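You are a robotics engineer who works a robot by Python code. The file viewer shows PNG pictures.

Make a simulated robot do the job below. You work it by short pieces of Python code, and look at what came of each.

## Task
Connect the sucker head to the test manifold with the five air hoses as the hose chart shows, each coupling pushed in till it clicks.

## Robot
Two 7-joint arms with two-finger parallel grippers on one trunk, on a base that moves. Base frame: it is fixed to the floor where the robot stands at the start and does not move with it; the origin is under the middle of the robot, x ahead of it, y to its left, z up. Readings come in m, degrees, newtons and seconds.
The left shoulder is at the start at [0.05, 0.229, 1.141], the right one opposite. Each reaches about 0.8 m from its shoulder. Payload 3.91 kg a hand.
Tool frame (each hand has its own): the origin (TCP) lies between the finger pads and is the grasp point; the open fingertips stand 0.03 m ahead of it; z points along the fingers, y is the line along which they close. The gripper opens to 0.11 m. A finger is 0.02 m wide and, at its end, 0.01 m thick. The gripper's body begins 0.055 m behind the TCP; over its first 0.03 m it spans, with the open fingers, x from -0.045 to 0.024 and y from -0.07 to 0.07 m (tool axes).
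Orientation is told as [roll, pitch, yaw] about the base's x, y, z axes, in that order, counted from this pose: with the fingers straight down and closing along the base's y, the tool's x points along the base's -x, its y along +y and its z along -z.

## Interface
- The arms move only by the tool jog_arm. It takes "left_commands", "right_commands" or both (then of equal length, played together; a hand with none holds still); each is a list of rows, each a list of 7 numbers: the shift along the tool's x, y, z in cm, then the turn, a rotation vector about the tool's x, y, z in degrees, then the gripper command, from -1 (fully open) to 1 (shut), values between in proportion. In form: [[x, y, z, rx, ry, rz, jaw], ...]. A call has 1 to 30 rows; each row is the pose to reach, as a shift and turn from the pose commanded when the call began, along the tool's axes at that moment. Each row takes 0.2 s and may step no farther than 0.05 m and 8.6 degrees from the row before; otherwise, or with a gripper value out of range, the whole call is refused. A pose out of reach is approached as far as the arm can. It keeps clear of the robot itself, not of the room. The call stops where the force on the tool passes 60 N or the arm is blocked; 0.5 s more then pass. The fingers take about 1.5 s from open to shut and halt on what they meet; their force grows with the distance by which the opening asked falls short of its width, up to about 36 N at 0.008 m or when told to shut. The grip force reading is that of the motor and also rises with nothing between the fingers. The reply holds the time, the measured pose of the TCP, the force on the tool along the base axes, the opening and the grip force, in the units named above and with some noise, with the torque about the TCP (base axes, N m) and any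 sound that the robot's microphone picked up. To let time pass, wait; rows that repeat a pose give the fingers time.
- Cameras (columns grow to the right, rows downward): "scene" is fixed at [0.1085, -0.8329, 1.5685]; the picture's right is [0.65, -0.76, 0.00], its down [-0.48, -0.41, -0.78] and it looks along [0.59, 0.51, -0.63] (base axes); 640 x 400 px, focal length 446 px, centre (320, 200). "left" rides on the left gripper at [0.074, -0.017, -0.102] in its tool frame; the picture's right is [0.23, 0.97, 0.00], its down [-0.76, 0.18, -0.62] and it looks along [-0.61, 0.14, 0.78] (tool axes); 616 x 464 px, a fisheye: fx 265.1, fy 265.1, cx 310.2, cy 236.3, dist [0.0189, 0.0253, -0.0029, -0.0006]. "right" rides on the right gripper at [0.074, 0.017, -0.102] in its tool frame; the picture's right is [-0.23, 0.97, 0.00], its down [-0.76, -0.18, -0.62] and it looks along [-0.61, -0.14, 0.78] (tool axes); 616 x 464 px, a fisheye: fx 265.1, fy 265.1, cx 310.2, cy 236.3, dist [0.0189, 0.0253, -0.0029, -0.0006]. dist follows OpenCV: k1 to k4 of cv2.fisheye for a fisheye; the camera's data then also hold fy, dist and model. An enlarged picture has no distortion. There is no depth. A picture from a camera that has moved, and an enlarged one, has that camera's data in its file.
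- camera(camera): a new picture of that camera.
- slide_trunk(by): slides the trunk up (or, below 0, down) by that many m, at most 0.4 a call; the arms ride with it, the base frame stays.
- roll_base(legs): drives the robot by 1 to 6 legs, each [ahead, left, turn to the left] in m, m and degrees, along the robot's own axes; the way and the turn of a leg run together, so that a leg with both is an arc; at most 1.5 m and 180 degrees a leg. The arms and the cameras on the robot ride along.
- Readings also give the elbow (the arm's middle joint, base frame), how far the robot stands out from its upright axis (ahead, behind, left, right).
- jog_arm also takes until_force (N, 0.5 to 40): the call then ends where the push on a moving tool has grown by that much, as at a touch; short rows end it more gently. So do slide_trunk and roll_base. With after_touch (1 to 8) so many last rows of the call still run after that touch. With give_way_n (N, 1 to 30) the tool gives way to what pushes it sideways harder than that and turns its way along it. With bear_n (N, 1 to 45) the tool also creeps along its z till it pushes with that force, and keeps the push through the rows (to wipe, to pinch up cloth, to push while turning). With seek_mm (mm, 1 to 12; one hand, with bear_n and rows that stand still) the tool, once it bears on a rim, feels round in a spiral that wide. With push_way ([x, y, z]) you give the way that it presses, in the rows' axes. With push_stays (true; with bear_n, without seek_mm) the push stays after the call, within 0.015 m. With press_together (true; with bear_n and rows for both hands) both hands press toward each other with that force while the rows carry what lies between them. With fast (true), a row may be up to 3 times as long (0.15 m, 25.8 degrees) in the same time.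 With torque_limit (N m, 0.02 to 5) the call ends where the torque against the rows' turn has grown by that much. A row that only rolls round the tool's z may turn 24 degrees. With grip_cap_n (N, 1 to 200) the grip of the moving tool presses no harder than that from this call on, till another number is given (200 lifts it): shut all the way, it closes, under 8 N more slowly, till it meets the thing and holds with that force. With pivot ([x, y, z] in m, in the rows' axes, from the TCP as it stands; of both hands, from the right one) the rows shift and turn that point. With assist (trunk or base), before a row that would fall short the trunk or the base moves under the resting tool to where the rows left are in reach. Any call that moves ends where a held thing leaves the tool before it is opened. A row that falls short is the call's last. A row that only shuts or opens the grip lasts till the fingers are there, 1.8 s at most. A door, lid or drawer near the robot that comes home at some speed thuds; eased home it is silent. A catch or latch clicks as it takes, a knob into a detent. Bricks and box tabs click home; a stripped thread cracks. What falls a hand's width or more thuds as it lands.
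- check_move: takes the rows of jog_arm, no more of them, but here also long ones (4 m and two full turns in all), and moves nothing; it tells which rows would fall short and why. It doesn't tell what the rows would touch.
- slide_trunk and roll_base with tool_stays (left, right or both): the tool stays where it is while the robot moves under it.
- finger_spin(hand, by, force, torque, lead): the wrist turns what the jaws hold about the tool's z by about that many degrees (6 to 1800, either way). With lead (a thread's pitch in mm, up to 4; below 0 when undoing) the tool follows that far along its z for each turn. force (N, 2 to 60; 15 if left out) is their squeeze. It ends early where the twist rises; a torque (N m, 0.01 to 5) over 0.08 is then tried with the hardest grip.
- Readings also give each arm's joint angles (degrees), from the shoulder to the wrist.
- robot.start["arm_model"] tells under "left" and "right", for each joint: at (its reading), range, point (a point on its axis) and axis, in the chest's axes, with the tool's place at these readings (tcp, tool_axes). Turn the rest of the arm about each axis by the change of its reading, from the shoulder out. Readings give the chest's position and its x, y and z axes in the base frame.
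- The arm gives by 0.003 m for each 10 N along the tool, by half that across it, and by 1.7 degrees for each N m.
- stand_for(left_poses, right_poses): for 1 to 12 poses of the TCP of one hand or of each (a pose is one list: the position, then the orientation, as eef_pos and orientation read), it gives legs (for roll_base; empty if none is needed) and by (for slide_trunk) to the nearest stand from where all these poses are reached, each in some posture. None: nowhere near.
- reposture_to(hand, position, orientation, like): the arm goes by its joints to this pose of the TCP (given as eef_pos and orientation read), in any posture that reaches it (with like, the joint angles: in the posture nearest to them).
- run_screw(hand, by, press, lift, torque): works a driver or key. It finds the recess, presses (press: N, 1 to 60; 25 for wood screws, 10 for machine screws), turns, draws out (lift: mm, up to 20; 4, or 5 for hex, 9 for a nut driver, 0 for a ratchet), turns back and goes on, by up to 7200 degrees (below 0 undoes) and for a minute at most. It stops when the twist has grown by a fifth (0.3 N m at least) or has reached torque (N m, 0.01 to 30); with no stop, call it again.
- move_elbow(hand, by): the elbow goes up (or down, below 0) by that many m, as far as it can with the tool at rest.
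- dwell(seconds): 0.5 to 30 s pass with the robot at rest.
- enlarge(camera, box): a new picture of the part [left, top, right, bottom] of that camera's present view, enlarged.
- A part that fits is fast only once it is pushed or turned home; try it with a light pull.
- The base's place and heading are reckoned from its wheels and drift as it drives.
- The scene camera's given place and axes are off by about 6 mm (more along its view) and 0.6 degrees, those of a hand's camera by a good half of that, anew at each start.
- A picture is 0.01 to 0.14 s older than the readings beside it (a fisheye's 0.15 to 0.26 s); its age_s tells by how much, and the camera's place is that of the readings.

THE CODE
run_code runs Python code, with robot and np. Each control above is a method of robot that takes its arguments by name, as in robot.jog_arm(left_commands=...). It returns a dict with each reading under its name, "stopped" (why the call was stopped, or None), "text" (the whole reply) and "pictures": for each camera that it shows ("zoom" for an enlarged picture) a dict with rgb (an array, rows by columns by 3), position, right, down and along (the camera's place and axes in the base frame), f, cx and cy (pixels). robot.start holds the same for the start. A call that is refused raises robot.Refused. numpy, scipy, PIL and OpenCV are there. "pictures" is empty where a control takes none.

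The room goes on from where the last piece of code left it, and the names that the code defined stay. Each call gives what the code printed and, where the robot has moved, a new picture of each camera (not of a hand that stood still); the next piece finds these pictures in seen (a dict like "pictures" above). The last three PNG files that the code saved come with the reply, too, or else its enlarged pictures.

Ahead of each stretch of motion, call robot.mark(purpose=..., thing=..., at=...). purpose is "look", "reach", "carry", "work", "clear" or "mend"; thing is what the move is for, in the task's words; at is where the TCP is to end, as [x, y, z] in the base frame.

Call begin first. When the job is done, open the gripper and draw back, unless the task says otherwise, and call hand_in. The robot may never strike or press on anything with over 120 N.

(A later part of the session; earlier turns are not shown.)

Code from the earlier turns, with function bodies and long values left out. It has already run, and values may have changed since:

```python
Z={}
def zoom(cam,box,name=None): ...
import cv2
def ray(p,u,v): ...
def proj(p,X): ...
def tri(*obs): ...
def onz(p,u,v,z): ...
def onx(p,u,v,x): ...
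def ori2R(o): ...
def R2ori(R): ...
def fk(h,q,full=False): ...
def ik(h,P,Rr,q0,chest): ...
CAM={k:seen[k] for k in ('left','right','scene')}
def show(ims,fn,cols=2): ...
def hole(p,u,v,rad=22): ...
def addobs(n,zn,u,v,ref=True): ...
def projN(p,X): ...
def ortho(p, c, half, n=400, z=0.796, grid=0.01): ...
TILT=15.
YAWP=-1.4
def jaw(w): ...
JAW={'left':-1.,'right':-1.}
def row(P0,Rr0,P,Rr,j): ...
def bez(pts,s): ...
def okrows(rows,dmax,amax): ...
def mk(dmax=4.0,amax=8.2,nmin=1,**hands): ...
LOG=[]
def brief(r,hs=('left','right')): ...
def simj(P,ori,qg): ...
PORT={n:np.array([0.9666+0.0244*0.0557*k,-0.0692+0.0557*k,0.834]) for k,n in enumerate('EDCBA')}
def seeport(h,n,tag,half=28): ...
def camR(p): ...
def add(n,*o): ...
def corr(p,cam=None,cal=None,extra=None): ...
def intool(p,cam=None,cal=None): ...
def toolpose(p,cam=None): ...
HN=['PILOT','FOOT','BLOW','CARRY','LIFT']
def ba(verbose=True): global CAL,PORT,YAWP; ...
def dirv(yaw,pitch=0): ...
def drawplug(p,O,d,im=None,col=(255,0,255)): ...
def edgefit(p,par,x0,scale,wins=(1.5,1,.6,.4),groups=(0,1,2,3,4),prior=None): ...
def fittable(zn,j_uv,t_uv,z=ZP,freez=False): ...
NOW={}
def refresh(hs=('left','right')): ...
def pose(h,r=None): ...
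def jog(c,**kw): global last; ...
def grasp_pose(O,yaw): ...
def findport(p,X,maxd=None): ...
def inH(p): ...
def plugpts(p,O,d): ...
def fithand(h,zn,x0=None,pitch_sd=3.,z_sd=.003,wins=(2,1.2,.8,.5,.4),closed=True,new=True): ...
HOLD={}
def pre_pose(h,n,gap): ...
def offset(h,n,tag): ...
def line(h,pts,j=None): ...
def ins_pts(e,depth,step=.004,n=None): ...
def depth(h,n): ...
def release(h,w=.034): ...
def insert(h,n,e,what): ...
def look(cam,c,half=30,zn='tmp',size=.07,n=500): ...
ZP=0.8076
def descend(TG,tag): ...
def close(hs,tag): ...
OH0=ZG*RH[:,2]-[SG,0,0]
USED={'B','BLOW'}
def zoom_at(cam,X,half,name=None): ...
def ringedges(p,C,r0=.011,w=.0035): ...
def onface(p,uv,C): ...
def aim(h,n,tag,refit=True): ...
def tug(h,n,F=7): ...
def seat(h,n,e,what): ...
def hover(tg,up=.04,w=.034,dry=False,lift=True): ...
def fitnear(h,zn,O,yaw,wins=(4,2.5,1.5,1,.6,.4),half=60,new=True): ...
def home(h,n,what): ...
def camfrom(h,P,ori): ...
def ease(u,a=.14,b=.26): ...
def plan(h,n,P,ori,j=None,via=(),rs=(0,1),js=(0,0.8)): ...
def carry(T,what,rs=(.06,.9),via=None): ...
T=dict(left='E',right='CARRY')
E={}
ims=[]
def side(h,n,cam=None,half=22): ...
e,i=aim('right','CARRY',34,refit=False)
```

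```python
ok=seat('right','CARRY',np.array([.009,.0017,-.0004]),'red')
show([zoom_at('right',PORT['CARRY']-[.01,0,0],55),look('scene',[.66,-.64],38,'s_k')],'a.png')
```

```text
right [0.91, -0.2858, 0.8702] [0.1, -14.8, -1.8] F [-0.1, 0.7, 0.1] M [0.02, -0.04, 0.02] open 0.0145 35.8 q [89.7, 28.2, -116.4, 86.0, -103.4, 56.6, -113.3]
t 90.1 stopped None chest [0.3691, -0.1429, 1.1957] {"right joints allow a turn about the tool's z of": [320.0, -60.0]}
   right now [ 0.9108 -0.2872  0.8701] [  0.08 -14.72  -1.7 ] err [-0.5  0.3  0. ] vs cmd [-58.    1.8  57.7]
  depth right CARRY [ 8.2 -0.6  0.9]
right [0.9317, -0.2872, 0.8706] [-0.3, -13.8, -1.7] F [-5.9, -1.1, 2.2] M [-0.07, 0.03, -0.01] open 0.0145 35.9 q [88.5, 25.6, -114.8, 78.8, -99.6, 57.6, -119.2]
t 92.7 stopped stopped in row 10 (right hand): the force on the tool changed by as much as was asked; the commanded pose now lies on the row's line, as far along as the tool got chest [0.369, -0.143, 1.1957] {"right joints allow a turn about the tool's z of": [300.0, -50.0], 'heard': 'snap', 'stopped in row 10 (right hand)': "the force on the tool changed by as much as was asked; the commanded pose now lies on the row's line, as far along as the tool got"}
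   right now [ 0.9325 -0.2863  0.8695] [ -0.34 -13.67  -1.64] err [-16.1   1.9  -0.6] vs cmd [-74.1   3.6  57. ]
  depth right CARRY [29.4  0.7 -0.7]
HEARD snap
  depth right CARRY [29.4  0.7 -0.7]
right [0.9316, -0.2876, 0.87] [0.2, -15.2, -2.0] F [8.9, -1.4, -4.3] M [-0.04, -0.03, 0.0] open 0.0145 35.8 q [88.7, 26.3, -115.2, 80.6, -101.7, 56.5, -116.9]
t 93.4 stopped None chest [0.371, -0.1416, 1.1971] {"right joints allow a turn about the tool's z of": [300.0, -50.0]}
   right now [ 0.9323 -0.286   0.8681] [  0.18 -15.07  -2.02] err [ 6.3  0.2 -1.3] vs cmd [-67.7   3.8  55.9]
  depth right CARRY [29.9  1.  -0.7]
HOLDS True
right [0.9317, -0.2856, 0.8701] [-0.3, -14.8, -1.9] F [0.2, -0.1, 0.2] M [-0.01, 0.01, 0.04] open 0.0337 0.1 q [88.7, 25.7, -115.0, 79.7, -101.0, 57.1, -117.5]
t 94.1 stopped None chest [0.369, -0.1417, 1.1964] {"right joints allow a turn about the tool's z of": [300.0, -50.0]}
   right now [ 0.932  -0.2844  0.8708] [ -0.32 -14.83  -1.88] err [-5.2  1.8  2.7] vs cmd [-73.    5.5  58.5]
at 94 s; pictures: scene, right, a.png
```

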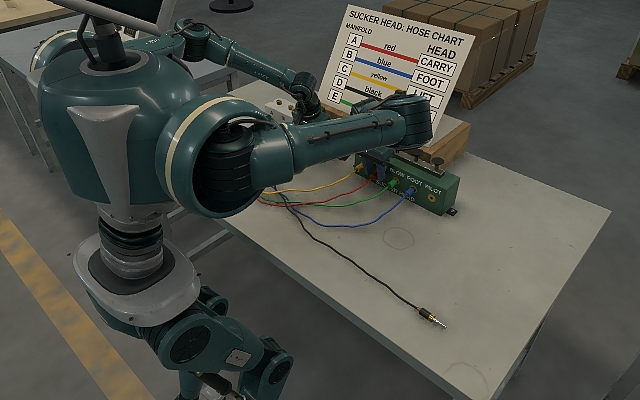

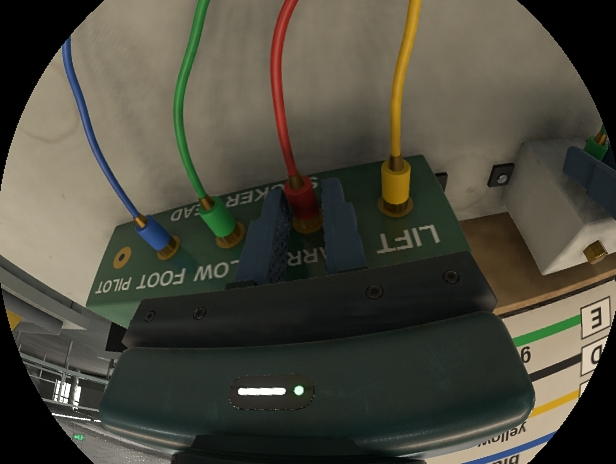

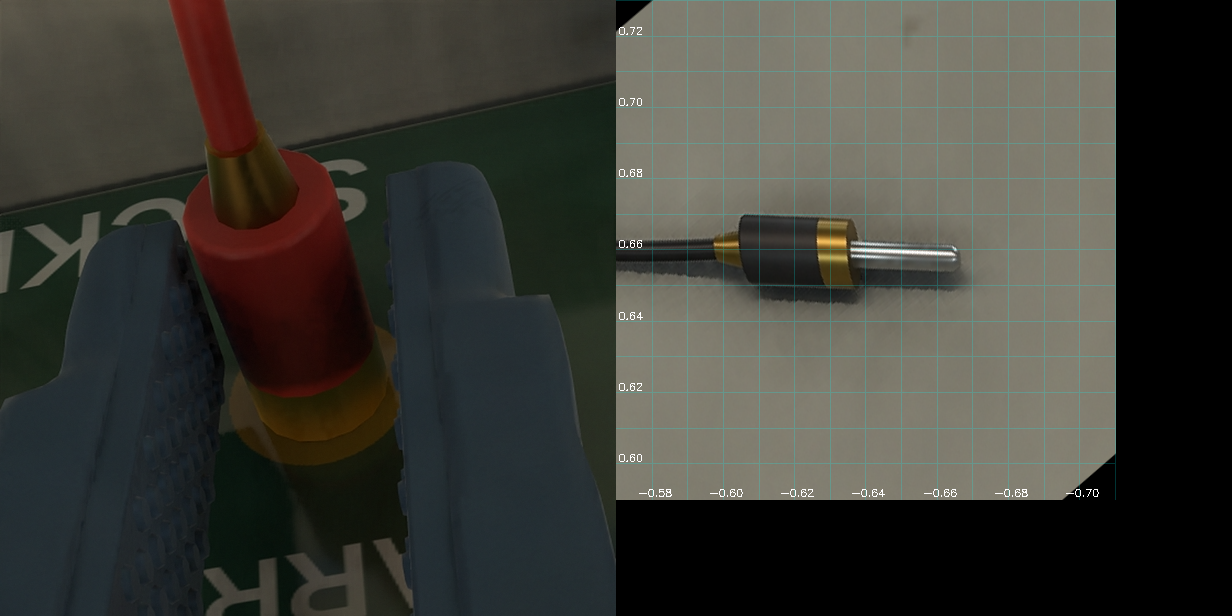

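```python
def hover(tg,up=.04,w=.034,dry=False):
    hs={}
    for h,(O,yaw) in tg.items():
        P,o=grasp_pose(np.array([O[0],O[1],ZP]),yaw);P=P+[0,0,up];P0=NOW[h][0]
        D=np.linalg.norm(P-P0)+.05
        hs[h]=dict(P=P,ori=o,j=jaw(w),via=[P0+[-.008,0,.045],P0+[-.03,0,.07],P+[0.02,0,.05]],rs=(.028/D,1))
    c=mk(dmax=4.6,**hs);t=robot.check_move(**c)['text'];print(len(list(c.values())[0]),t)
    if dry: return c
    assert 'every row' in t
    jog(c)
TG=dict(left=([.632,.378],95),right=([.66,-.606],-92))
c=hover(TG,dry=True)
for h,n in dict(left='C',right='PILOT').items():
    for P,o in (grasp_pose(np.r_[TG[h][0],ZP],TG[h][1]),pre_pose(h,n,.01),pre_pose(h,n,-.045)): c[h+'_commands'].append(row(*NOW[h],P,ori2R(o),0.4))
t=robot.check_move(**c)['text'];print(t);assert 'every row' in t
robot.mark(purpose='reach',thing='free couplings of the yellow and black hoses',at=grasp_pose(np.r_[TG['left'][0],ZP],TG['left'][1])[0].tolist())
hover(TG)
ims=[];TG0=dict(TG)
for h in TG: TG[h],i=fitnear(h,h[0]+'40_p',*TG[h]);ims.append(i)
show(ims,'a.png')
```

```text
16 every row is in reach
every row is in reach
16 every row is in reach
left [0.6308, 0.3839, 0.8761] [0.1, -14.9, 94.8] F [0.2, 0.3, -0.4] M [0.0, -0.01, 0.01] open 0.0337 0.2 q [96.2, 103.2, -122.6, 116.0, -118.2, 73.0, -64.2]
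right [0.6621, -0.615, 0.8692] [-0.3, -14.5, -91.8] F [1.0, -0.5, 0.1] M [0.0, 0.02, 0.03] open 0.0337 0.0 q [94.7, 93.1, -123.8, 118.7, -118.0, 73.2, -54.5]
t 97.8 stopped None chest [0.3689, -0.1417, 1.1966] {"left joints allow a turn about the tool's z of": [110.0, -240.0], "right joints allow a turn about the tool's z of": [220.0, -110.0]}
   left now [0.6325 0.3842 0.8748] [  0.11 -14.92  94.77] err [1.1 0.1 1.5] vs cmd [-55.1  -0.2  63.1]
   right now [ 0.6639 -0.6152  0.8686] [ -0.41 -14.49 -91.91] err [ 4.1 -3.1 -4.6] vs cmd [-70.6   3.9  55.8]
l40_p flat [ 0.6316  0.3742 95.4285] free [ 0.6305  0.3772  0.8035 94.811 ] use [0.6313 0.375  0.8066] {0: 0.17, 1: 0.17, 2: 0.14, 3: 0.22, 4: 0.3, 5: 0.14, 6: 0.13}
r40_p flat [  0.6614  -0.604  -92.6618] free [  0.6609  -0.6056   0.8055 -92.6322] use [ 0.6613 -0.6044  0.8071] {0: 0.06, 1: 0.07, 2: 0.01, 3: 0.08, 4: 0.12, 5: 0.01, 6: 0.07}
at 98 s; pictures: scene, right, left, a.png
```

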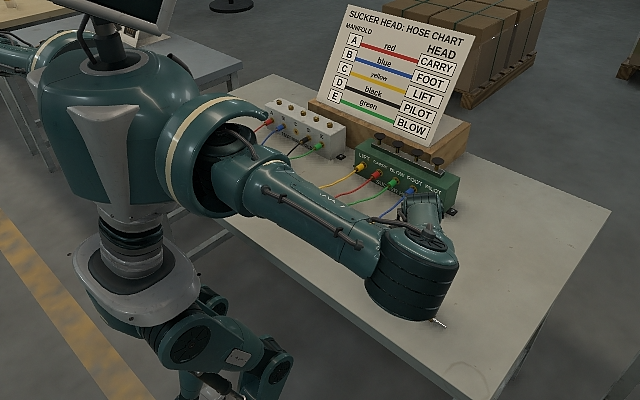

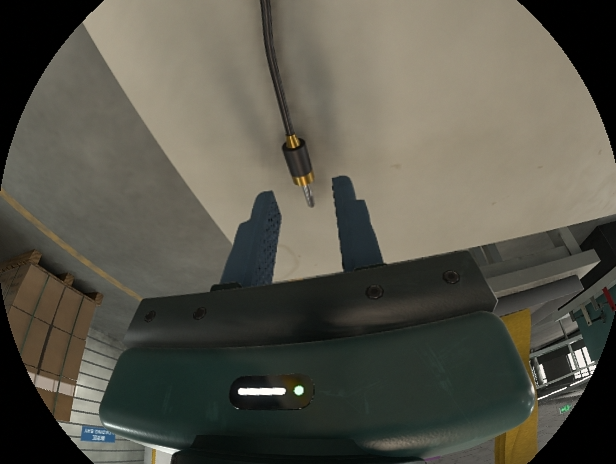

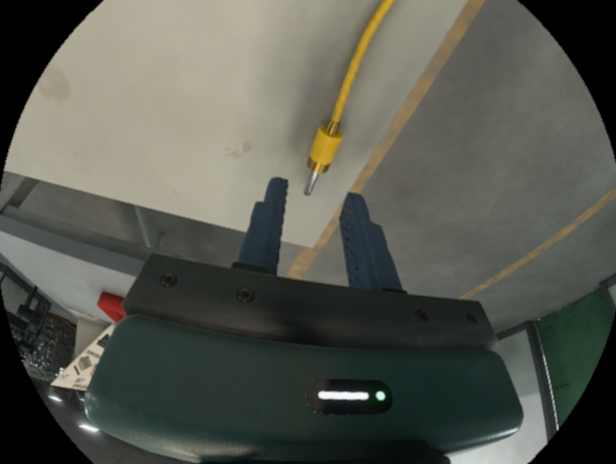

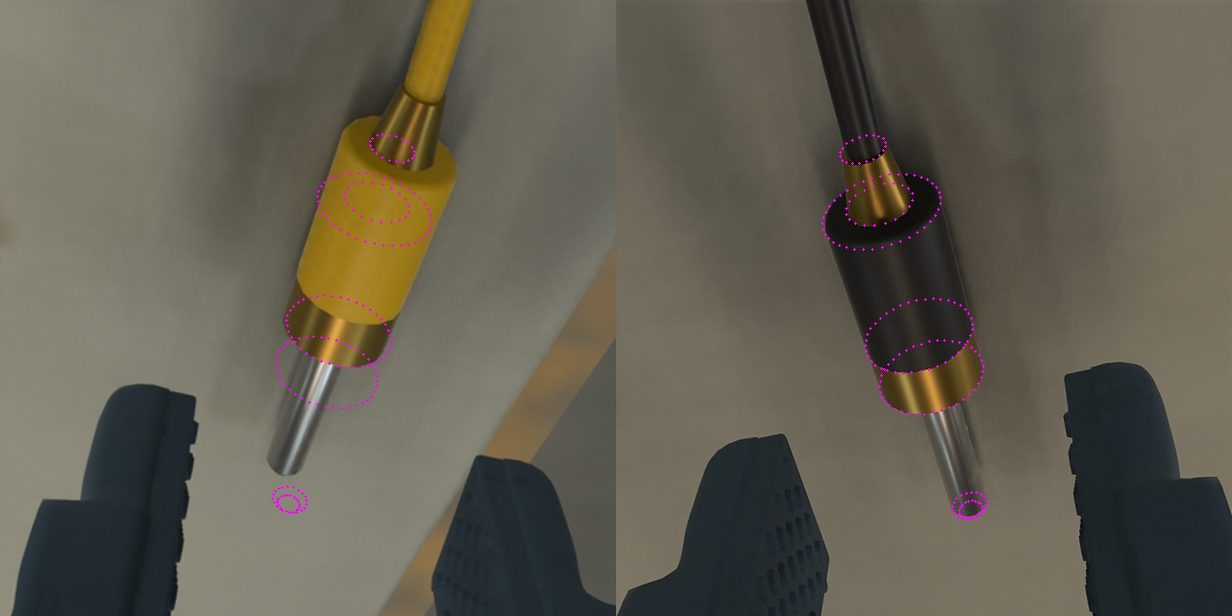

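```python
p=corr(Z['l40_p']);J,Tp=onz(p,423,93,ZP),onz(p,284,465,ZP);yw=np.degrees(np.arctan2(*(Tp-J)[1::-1]));print(J,Tp,np.linalg.norm(Tp-J),yw)
O=J+.008*dirv(yw);TG['left'],i0=fitnear('left','l40_p',O,yw,wins=(1.5,1,.6,.4),new=False);show([i0],'b.png')
assert np.linalg.norm(TG['left'][0]-O)<.003 and abs(np.linalg.norm(Tp-J)-.067)<.004
def descend(TG,tag):
    hs={}
    for h,(O,yaw) in TG.items():
        P,o=grasp_pose(O,yaw);hs[h]=dict(P=P,ori=o,via=[P+[0,0,.02]])
    r=jog(mk(nmin=4,**hs));ims=[];ok=True
    for h in TG:
        HOLD[h],i=fithand(h,f'{h[0]}{tag}_h',pitch_sd=.1,closed=False,wins=(3,2,1.2,.8,.5,.4));ims.append(i)
        d=HOLD[h][:3]-OH0;ok&=abs(d[0])<.0035 and abs(d[1])<.004 and abs(d[2])<.002 and abs(r[h+'_ft_force'][2])<4
    return ok,ims
ok,ims=descend(TG,41)
if ok: ims+=close(TG,42)
show(ims,'a.png')
```

```text
[0.6313 0.3584 0.8076] [0.6292 0.4253 0.8076] 0.06689445010724314 91.80295490824687
l40_p flat [ 0.6308  0.3662 90.4399] free [ 0.6306  0.3668  0.8067 90.4602] use [0.6308 0.3664 0.8074] {0: 0.09, 1: 0.44, 2: 0.12, 3: 0.11, 4: 0.42, 5: 0.1, 6: 0.16}
left [0.6297, 0.3724, 0.8326] [0.0, -15.1, 90.5] F [0.5, 0.2, 0.1] M [0.03, 0.03, 0.03] open 0.0337 0.2 q [84.7, 97.3, -122.1, 114.2, -122.4, 62.9, -59.4]
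right [0.6566, -0.6116, 0.8333] [0.4, -15.4, -92.5] F [0.3, 0.6, 0.6] M [0.04, -0.01, 0.02] open 0.0337 0.1 q [90.2, 89.0, -127.2, 116.6, -122.5, 66.8, -48.0]
t 99.0 stopped None chest [0.3689, -0.1417, 1.1961] {"left joints allow a turn about the tool's z of": [110.0, -230.0], "right joints allow a turn about the tool's z of": [220.0, -120.0]}
   left now [0.6314 0.3727 0.8312] [  0.06 -15.12  90.6 ] err [ 0.7  0.2 -1.8] vs cmd [-54.6   0.1  61.2]
   right now [ 0.6585 -0.6102  0.8344] [  0.28 -15.31 -92.54] err [-2.5  0.3  1.7] vs cmd [-73.3   4.3  57.5]
l41_h O [ -6.7   0.1 -25.2] yaw,pitch [ 0.8 -0. ] tip [ 53.3   1.  -25.2] {0: 0.06, 1: 0.1, 2: 0.11, 3: 0.02, 4: 0.21, 5: 0.1, 6: 0.02}
r41_h O [ -5.5   0.3 -27.4] yaw,pitch [-0.2 -0. ] tip [ 54.5   0.1 -27.4] {0: 0.05, 1: 0.1, 2: 0.01, 3: 0.06, 4: 0.19, 5: 0.04, 6: 0.04}
left [0.6297, 0.3724, 0.8325] [0.0, -15.1, 90.5] F [-0.2, 0.0, 1.0] M [-0.01, -0.01, -0.03] open 0.0151 35.9 q [84.7, 97.3, -122.2, 114.2, -122.4, 62.8, -59.4]
right [0.6567, -0.6116, 0.8333] [0.4, -15.3, -92.5] F [0.7, 0.3, 0.2] M [-0.01, -0.03, -0.03] open 0.0146 36.3 q [90.2, 89.0, -127.2, 116.6, -122.5, 66.8, -48.0]
t 99.7 stopped None chest [0.369, -0.1417, 1.1961] {'left_mean force': [-0.12, 0.03, 0.17], 'right_mean force': [0.26, -0.04, -0.18], "left joints allow a turn about the tool's z of": [110.0, -230.0], "right joints allow a turn about the tool's z of": [220.0, -120.0]}
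   left now [0.6315 0.3728 0.8311] [  0.06 -15.12  90.61] err [ 0.1  0.1 -0.1] vs cmd [-54.5   0.1  61.1]
   right now [ 0.6586 -0.6102  0.8344] [  0.28 -15.3  -92.54] err [ 0.1  0.  -0. ] vs cmd [-73.2   4.3  57.4]
l42_h O [ -6.6  -0.  -25.1] yaw,pitch [-0.1  0.8] tip [ 53.4  -0.1 -24.3] {0: 0.09, 1: 0.02, 2: 0.08, 3: 0.04, 4: nan, 5: 0.1, 6: 0.11}
r42_h O [ -5.9  -0.3 -27.3] yaw,pitch [0.5 0.3] tip [ 54.1   0.3 -27. ] {0: 0.06, 1: 0.53, 2: 0.06, 3: 0.04, 4: nan, 5: 0.08, 6: 0.06}
at 100 s; pictures: scene, right, left, b.png, a.png
```

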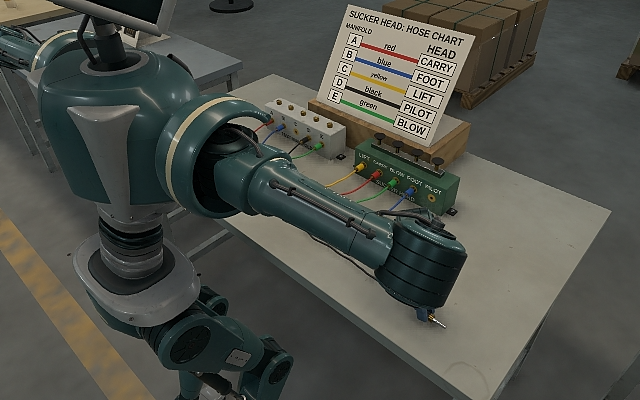

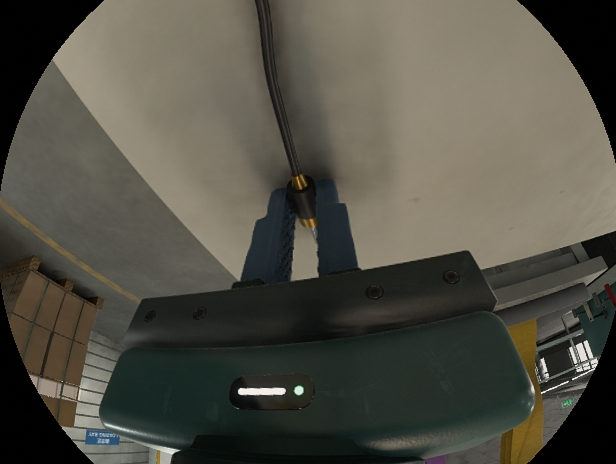

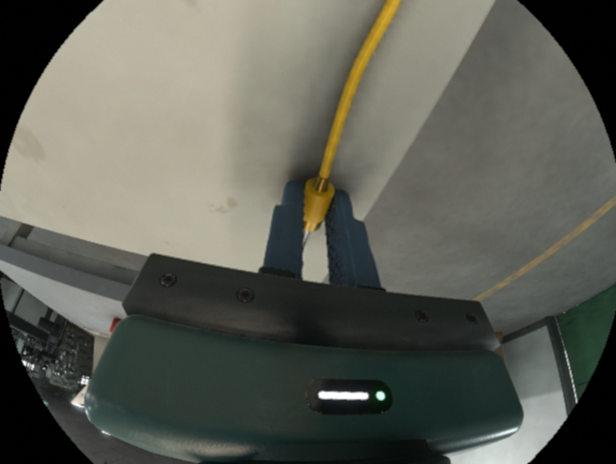

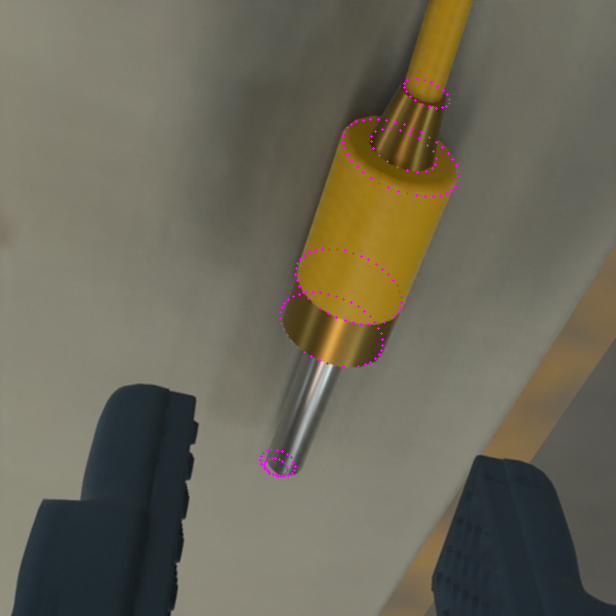

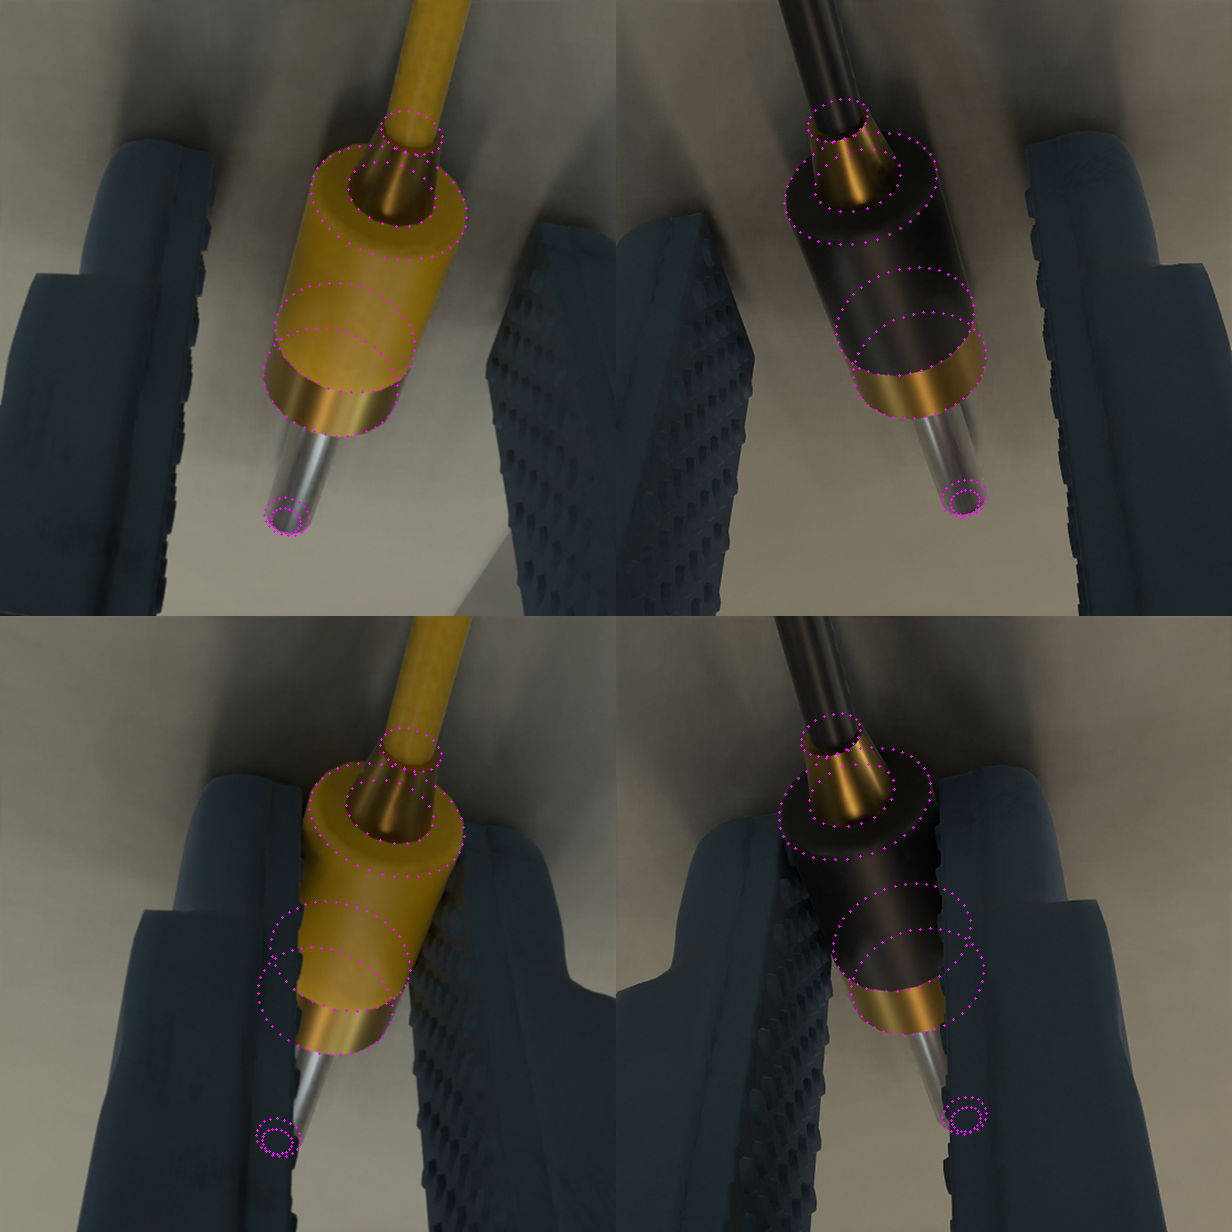

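```python
T=dict(left='C',right='PILOT');carry(T,'yellow hose coupling to manifold C, black hose coupling to head PILOT',rs=(.04,.98),via=dict(left=[[.79,.14,.92]],right=[[.76,-.52,.89]]))
E={};ims=[]
for h,n in T.items(): E[h],i=aim(h,n,43);ims.append(i)
show(ims,'a.png')
show([side('left','C',half=14),side('right','PILOT',cam='scene',half=20)],'b.png')
```

```text
15 every row is in reach
left [0.8985, 0.0395, 0.8715] [0.0, -14.8, -1.5] F [1.0, -0.4, -0.5] M [-0.02, 0.02, 0.0] open 0.0151 36.8 q [86.1, 36.9, -110.4, 91.1, -107.7, 59.3, -119.6]
right [0.8869, -0.4507, 0.8728] [0.2, -15.2, -1.4] F [-0.1, -0.3, 0.1] M [-0.04, -0.01, -0.03] open 0.0146 35.8 q [89.5, 53.5, -115.1, 93.1, -104.0, 53.5, -132.2]
t 103.2 stopped None chest [0.3693, -0.1416, 1.1966] {"left joints allow a turn about the tool's z of": [50.0, -330.0], "right joints allow a turn about the tool's z of": [310.0, -40.0]}
   left now [0.8988 0.0405 0.8711] [  0.1  -14.78  -1.47] err [-1.4  1.1  1.7] vs cmd [-56.2   0.8  60.4]
   right now [ 0.8878 -0.4505  0.8724] [  0.26 -15.17  -1.52] err [0.8 1.5 0.7] vs cmd [-72.    5.4  57.4]
l43_h O [ -6.5  -0.2 -25.2] yaw,pitch [0.3 0.9] tip [ 53.5   0.  -24.2] {0: 0.14, 1: 0.06, 2: 0.06, 3: 0.1, 4: nan, 5: 0.05, 6: 0.08}
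left C [('E', 45), ('D', 46), ('C', 19), ('A', 48)] med 0.08 shift [1.4 0.4 0.4] port-tip mm [12.7 -0.7 -1.4] axis [1.    0.    0.004]
r43_h O [ -6.   -0.  -27.2] yaw,pitch [-0.8  0. ] tip [ 54.   -0.9 -27.2] {0: 0.08, 1: 0.03, 2: 0.04, 3: 0.04, 4: nan, 5: 0.05, 6: 0.03}
right PILOT [('PILOT', 27), ('FOOT', 50), ('BLOW', 51)] med 0.07 shift [ 1.2  1.8 -0.8] port-tip mm [10.4  0.3 -1.7] axis [1.    0.    0.003]
Traceback (most recent call last):
  File "code52", line 6, in <module>
    show([side('left','C',half=14),side('right','PILOT',cam='scene',half=20)],'b.png')
          ~~~~^^^^^^^^^^^^^^^^^^^^
  File "code47", line 3, in side
    o=cam or ('right' if h=='left' else 'left');p=corr(zoom_at(o,PORT[n]-.012*dirv(YAWP),half))
                                                       ~~~~~~~^^^^^^^^^^^^^^^^^^^^^^^^^^^^^^^^
  File "code31", line 4, in zoom_at
    p=_za(cam,X,half,name);CAM[cam]['cam']=cam;return p
  File "code9", line 8, in zoom_at
    r=robot.enlarge(camera=cam,box=box);p=r['pictures']['zoom'];p['cam']=cam
Refused: 678 is not a number from 0 to 616
at 103 s; pictures: scene, right, left, a.png
```

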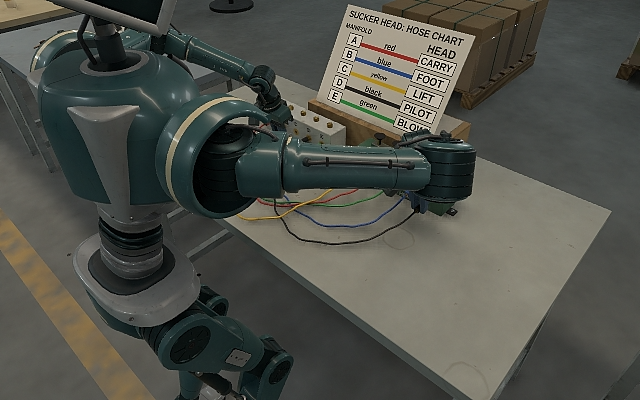

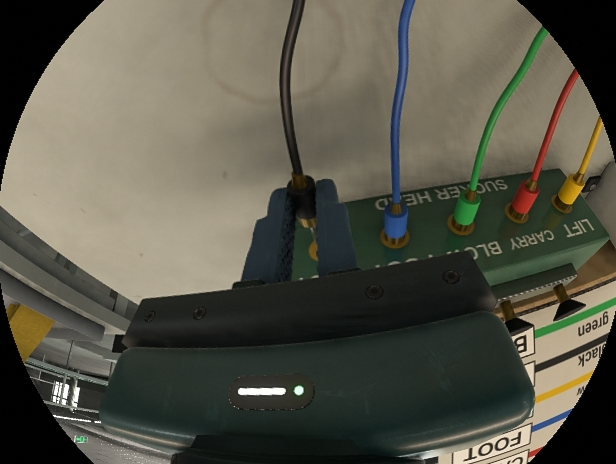

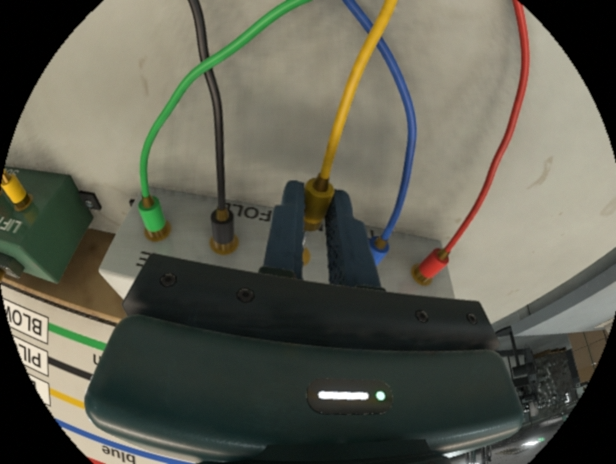

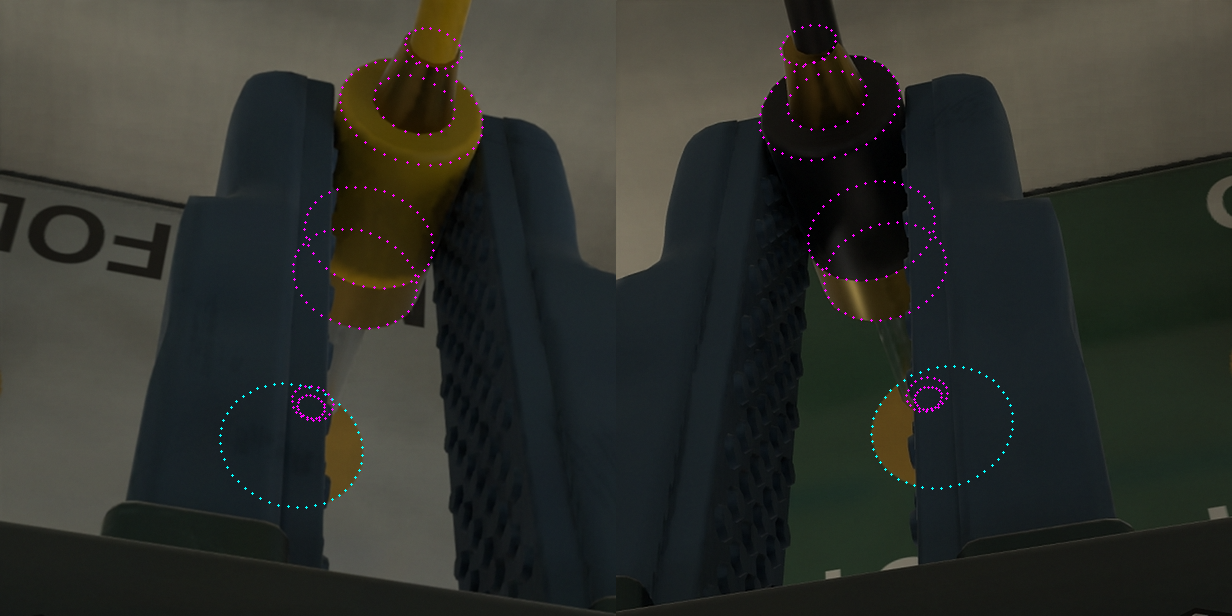

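```python
if seat('left','C',E['left']+[-.0005,0,.0002],'yellow'):
    e,_=aim('right','PILOT',44,refit=False);seat('right','PILOT',e+[0,0,.0006],'black')
show([zoom_at(h,PORT[n]-[.01,0,0],55) for h,n in T.items()],'a.png');print(USED)
```

```text
left [0.9197, 0.0379, 0.8704] [-0.2, -14.3, -1.4] F [-1.3, -2.3, -2.3] M [-0.03, 0.14, -0.1] open 0.0151 36.1 q [85.4, 34.3, -109.5, 85.2, -105.1, 59.0, -123.7]
t 104.6 stopped None chest [0.3694, -0.1417, 1.1966] {"left joints allow a turn about the tool's z of": [50.0, -330.0]}
   left now [0.9184 0.0379 0.869 ] [ -0.1  -14.44  -1.52] err [-0.5 -1.4 -0.9] vs cmd [-56.7  -0.5  59.5]
  depth left C [ 8.2 -1.1 -0.6]
left [0.9403, 0.0397, 0.8683] [0.3, -13.6, -1.6] F [-6.2, 0.9, 0.7] M [0.04, 0.12, 0.04] open 0.0151 36.2 q [84.5, 30.9, -108.1, 77.4, -101.6, 59.8, -129.2]
t 107.2 stopped stopped in row 10 (left hand): the force on the tool changed by as much as was asked; the commanded pose now lies on the row's line, as far along as the tool got chest [0.3689, -0.1416, 1.1966] {"left joints allow a turn about the tool's z of": [40.0, -310.0], 'heard': 'snap', 'stopped in row 10 (left hand)': "the force on the tool changed by as much as was asked; the commanded pose now lies on the row's line, as far along as the tool got"}
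   left now [0.9413 0.0371 0.8692] [  0.32 -13.62  -1.66] err [-14.9   0.1   0.2] vs cmd [-71.6  -0.5  59.4]
  depth left C [30.8 -1.2 -1.2]
HEARD snap
  depth left C [30.8 -1.2 -1.2]
left [0.941, 0.0371, 0.8688] [-0.1, -14.9, -1.5] F [7.2, -0.2, -4.4] M [0.03, 0.03, -0.06] open 0.0151 35.7 q [84.5, 31.8, -108.2, 79.1, -103.2, 58.7, -127.6]
t 107.9 stopped None chest [0.369, -0.1411, 1.1962] {"left joints allow a turn about the tool's z of": [40.0, -310.0]}
   left now [0.942  0.0386 0.8682] [ -0.15 -14.79  -1.4 ] err [ 7.3  1.4 -1. ] vs cmd [-64.3   0.9  58.6]
  depth left C [31.9  0.3 -1.1]
HOLDS True
left [0.9419, 0.0369, 0.871] [-0.1, -14.8, -1.3] F [-0.3, -0.4, -0.1] M [0.0, 0.03, -0.03] open 0.0341 0.1 q [84.6, 31.6, -108.1, 78.7, -103.0, 58.7, -128.0]
t 108.8 stopped None chest [0.3691, -0.1415, 1.1965] {"left joints allow a turn about the tool's z of": [40.0, -310.0]}
   left now [0.9412 0.0375 0.8701] [ -0.12 -14.77  -1.53] err [-4.8 -1.   1.9] vs cmd [-69.1  -0.2  60.4]
right PILOT [('PILOT', 26), ('FOOT', 51), ('BLOW', 51)] med 0.05 shift [ 0.6  1.6 -1.1] port-tip mm [ 9.9  0.7 -1.4] axis [ 1.    -0.     0.001]
right [0.9055, -0.452, 0.8706] [0.3, -15.2, -1.6] F [-0.1, 0.4, -0.7] M [0.01, -0.03, 0.01] open 0.0146 36.5 q [88.6, 50.9, -114.1, 88.2, -101.7, 53.2, -135.0]
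t 110.0 stopped None chest [0.3692, -0.1415, 1.1964] {"right joints allow a turn about the tool's z of": [310.0, -30.0]}
   right now [ 0.9064 -0.4511  0.872 ] [  0.26 -15.22  -1.59] err [ 0.7 -0.2  0.9] vs cmd [-71.2   4.5  57.8]
  depth right PILOT [9.4 1.4 0.6]
right [0.927, -0.4529, 0.8711] [0.4, -14.3, -1.7] F [-5.2, -0.8, 3.6] M [-0.02, 0.03, 0.01] open 0.0146 36.4 q [87.3, 47.4, -112.3, 81.0, -97.6, 54.1, -140.1]
t 112.7 stopped stopped in row 10 (right hand): the force on the tool changed by as much as was asked; the commanded pose now lies on the row's line, as far along as the tool got chest [0.3686, -0.1414, 1.1964] {"right joints allow a turn about the tool's z of": [310.0, -30.0], 'heard': 'snap', 'stopped in row 10 (right hand)': "the force on the tool changed by as much as was asked; the commanded pose now lies on the row's line, as far along as the tool got"}
   right now [ 0.9268 -0.4531  0.8716] [  0.27 -14.28  -1.56] err [-16.2  -1.1  -0.4] vs cmd [-87.4   3.3  57.6]
  depth right PILOT [29.4 -0.1 -0.7]
HEARD snap
  depth right PILOT [29.4 -0.1 -0.7]
right [0.9265, -0.4528, 0.8706] [0.2, -15.1, -1.8] F [7.5, -0.7, -3.9] M [-0.05, 0.02, -0.06] open 0.0146 36.0 q [87.5, 48.1, -112.5, 82.4, -99.2, 53.5, -138.5]
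t 113.4 stopped None chest [0.3703, -0.1422, 1.1971] {"right joints allow a turn about the tool's z of": [310.0, -30.0]}
   right now [ 0.9268 -0.4522  0.8713] [  0.24 -15.15  -1.67] err [ 6.1  0.8 -0.3] vs cmd [-81.4   4.1  57.4]
  depth right PILOT [29.8  0.7 -0.2]
HOLDS True
right [0.9273, -0.452, 0.8706] [0.2, -15.2, -1.8] F [-0.7, -0.6, 0.0] M [-0.01, 0.0, 0.02] open 0.0341 0.0 q [87.4, 47.8, -112.4, 81.9, -98.9, 53.5, -138.9]
t 114.2 stopped None chest [0.3678, -0.1421, 1.1971] {"right joints allow a turn about the tool's z of": [310.0, -30.0]}
   right now [ 0.9276 -0.4509  0.8719] [  0.32 -15.17  -1.75] err [-3.3  1.4  0.6] vs cmd [-84.7   5.5  58. ]
{'PILOT', 'FOOT', 'D', 'A', 'BLOW', 'E', 'CARRY', 'C', 'LIFT', 'B'}
at 114 s; pictures: scene, right, left, a.png
```

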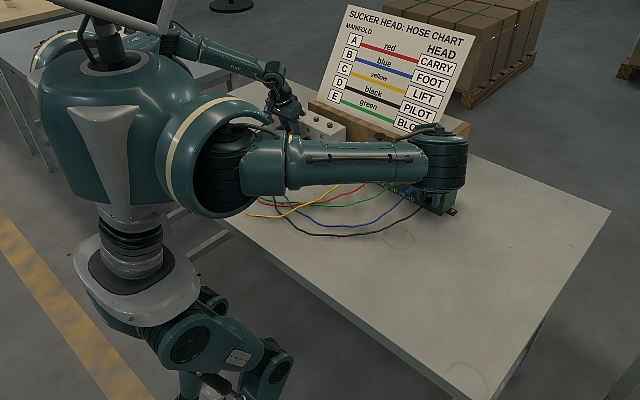

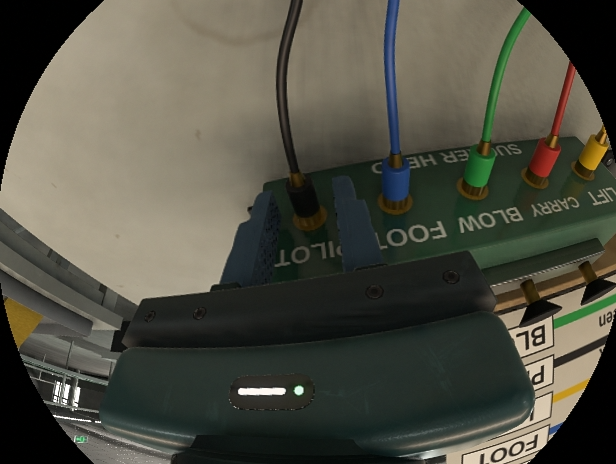

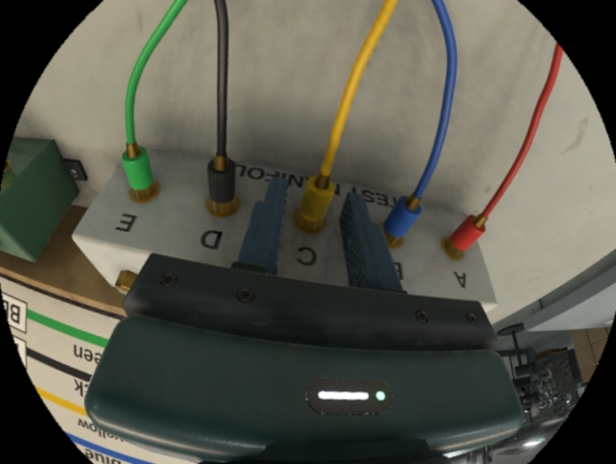

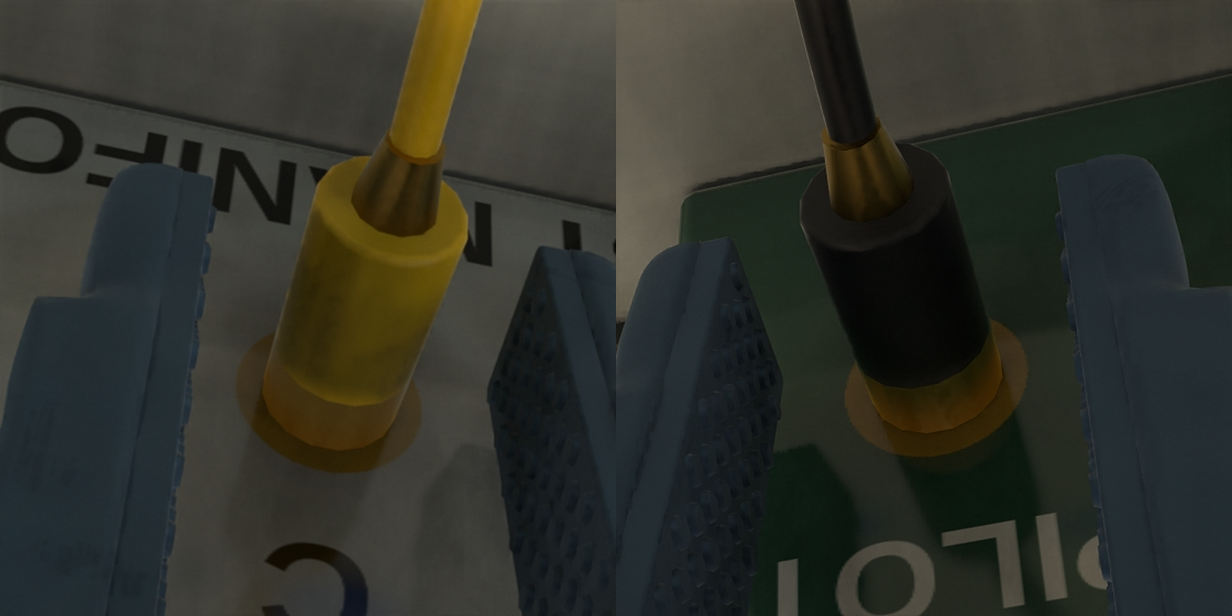

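```python
hs={h:dict(P=np.array([.80,NOW[h][0][1],1.04]),ori=[0,-TILT,YAWP],j=-1,js=(.4,.9),via=[NOW[h][0]+[-.012,0,.09]]) for h in ('left','right')}
c=mk(nmin=9,**hs);t=robot.check_move(**c)['text'];print(t);assert 'every row' in t
robot.mark(purpose='clear',thing='connected air hoses',at=hs['left']['P'].tolist());jog(c)
a=zoom_at('left',PORT['C']-[.02,0,0],125);b=zoom_at('right',PORT['BLOW']-[.02,0,0],(115,70))
show([np.clip(a['rgb'][::-1,::-1]*1.4,0,255).astype(np.uint8),np.clip(b['rgb'][::-1,::-1]*1.4,0,255).astype(np.uint8)],'a.png')
show([zoom('scene',[345,135,470,225]),zoom('scene',[230,150,460,290])],'b.png')
print([(l['time_s'],l['heard']) for l in LOG if l.get('heard')])
```

```text
every row is in reach
left [0.8002, 0.0375, 1.0387] [0.0, -15.0, -1.5] F [-0.1, 0.3, 0.5] M [-0.03, -0.01, -0.02] open 0.1099 0.1 q [105.4, 50.0, -102.7, 120.8, -96.0, 79.0, -110.1]
right [0.7984, -0.4505, 1.0388] [-0.2, -15.1, -1.2] F [0.4, 0.1, 0.1] M [-0.01, 0.02, 0.01] open 0.1099 0.1 q [110.2, 70.8, -108.0, 119.8, -95.6, 78.1, -129.5]
t 116.5 stopped None chest [0.3678, -0.142, 1.1971] {"left joints allow a turn about the tool's z of": [60.0, -280.0], "right joints allow a turn about the tool's z of": [300.0, -40.0]}
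   left now [0.8003 0.0381 1.0382] [  0.01 -14.95  -1.55] err [ 0.3 -0.8 -1.8] vs cmd [-68.3   0.5  59.1]
   right now [ 0.7996 -0.4505  1.0382] [ -0.3  -15.1   -1.28] err [-0.4  0.4 -1.8] vs cmd [-85.8   6.2  55.7]
[(23.7, 'snap'), (29.9, 'snap'), (44.5, 'snap'), (49.8, 'snap'), (66.1, 'snap'), (72.7, 'snap'), (87.3, 'snap'), (92.7, 'snap'), (107.2, 'snap'), (112.7, 'snap')]
at 116 s; pictures: scene, right, left, a.png, b.png
```

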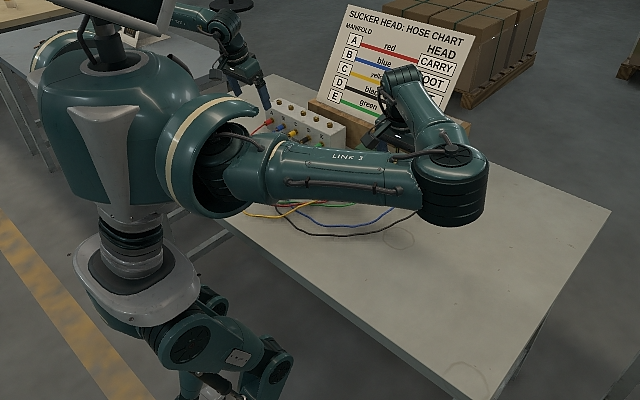

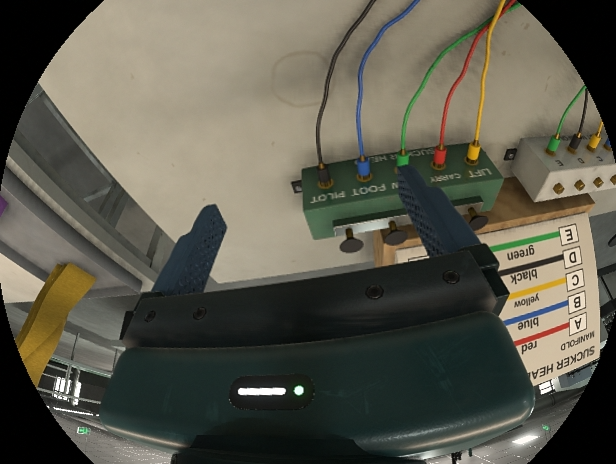

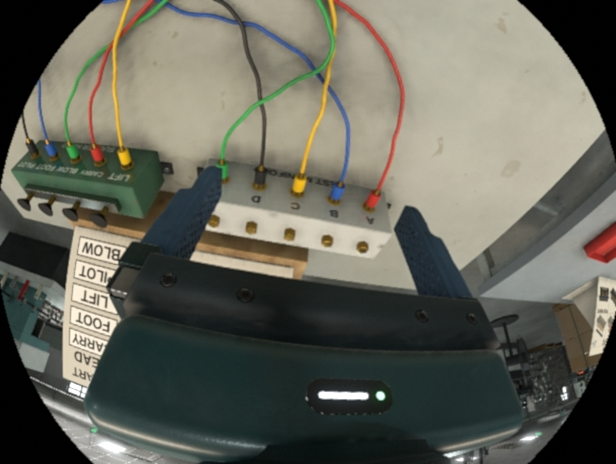

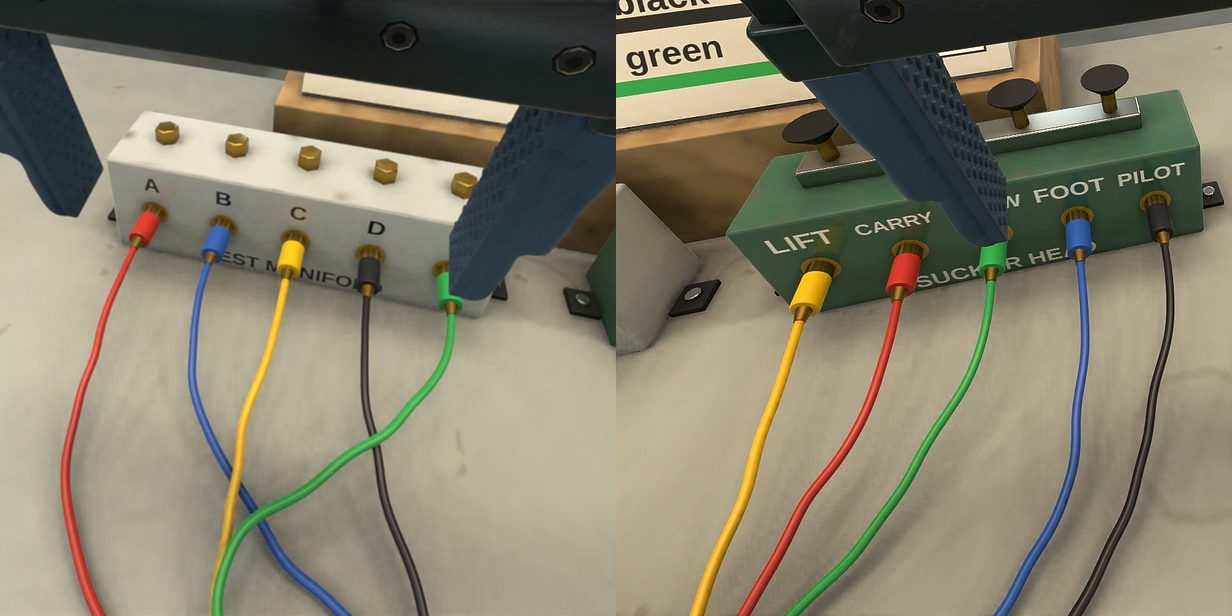

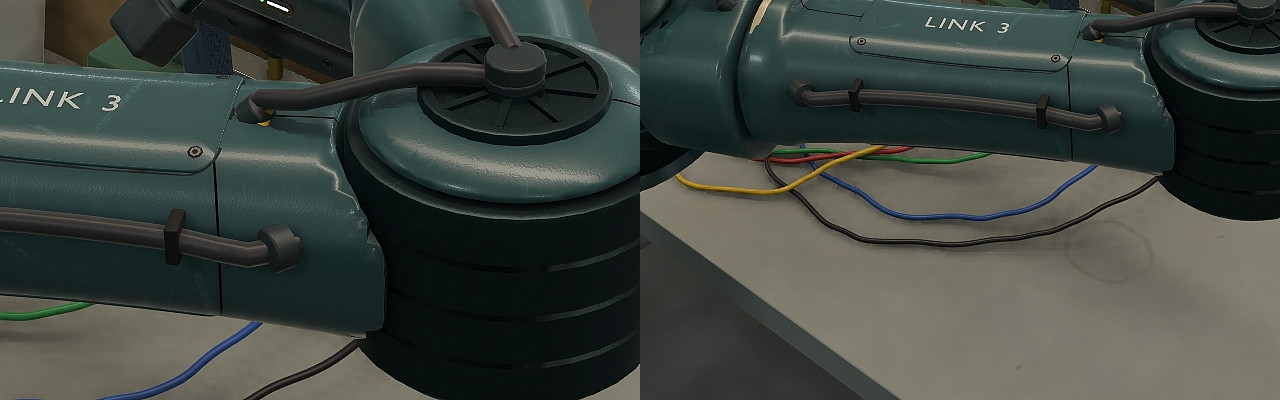

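```python
ims=[]
for o,ns in (('right','ABCDE'),('left',HN[::-1])):
    for n in ns:
        cam=o if 14<proj(CAM[o],PORT[n])[0]<602 else ('left' if o=='right' else 'right')
        p=corr(zoom_at(cam,PORT[n]-.008*dirv(YAWP),13 if cam==o else 20));C=PORT[n]-.008*dirv(YAWP)
        v=C-p['position'];v/=np.linalg.norm(v);e1=np.cross(v,[0,0,1]);e1/=np.linalg.norm(e1);e2=np.cross(v,e1);s=np.linspace(-.022,.022,240)
        uv=projN(p,C+s[None,:,None]*e1+s[:,None,None]*e2).astype(np.float32)
        im=np.clip(cv2.remap(p['rgb'],uv[...,0],uv[...,1],cv2.INTER_LINEAR)*1.7,0,255).astype(np.uint8);cv2.putText(im,n,(5,20),0,.6,(255,255,255),2);ims.append(im)
show(ims,'a.png',5)
```

```text
at 116 s; pictures: a.png
```

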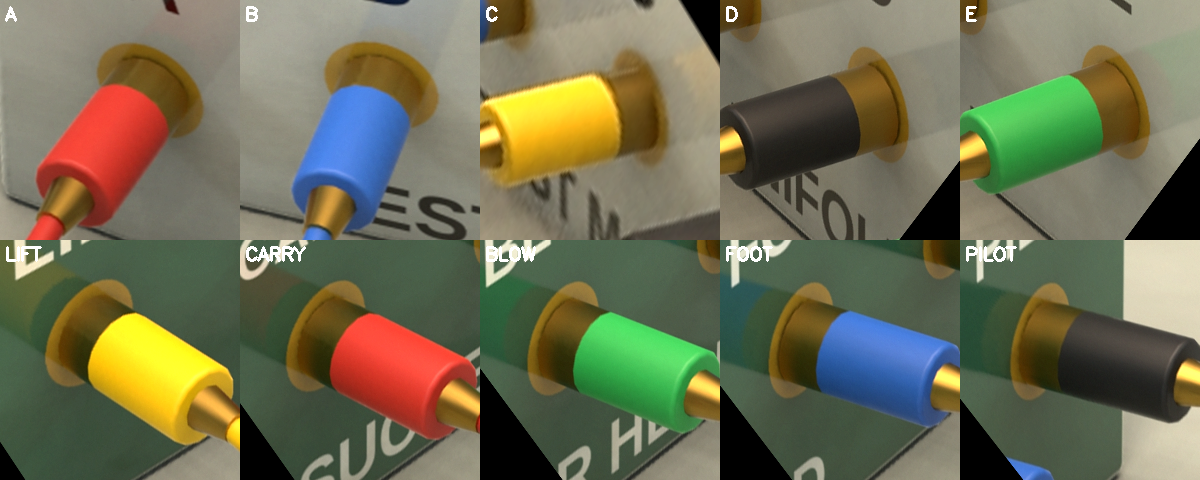

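Request:
hand_in()

```text
Handed in.
```

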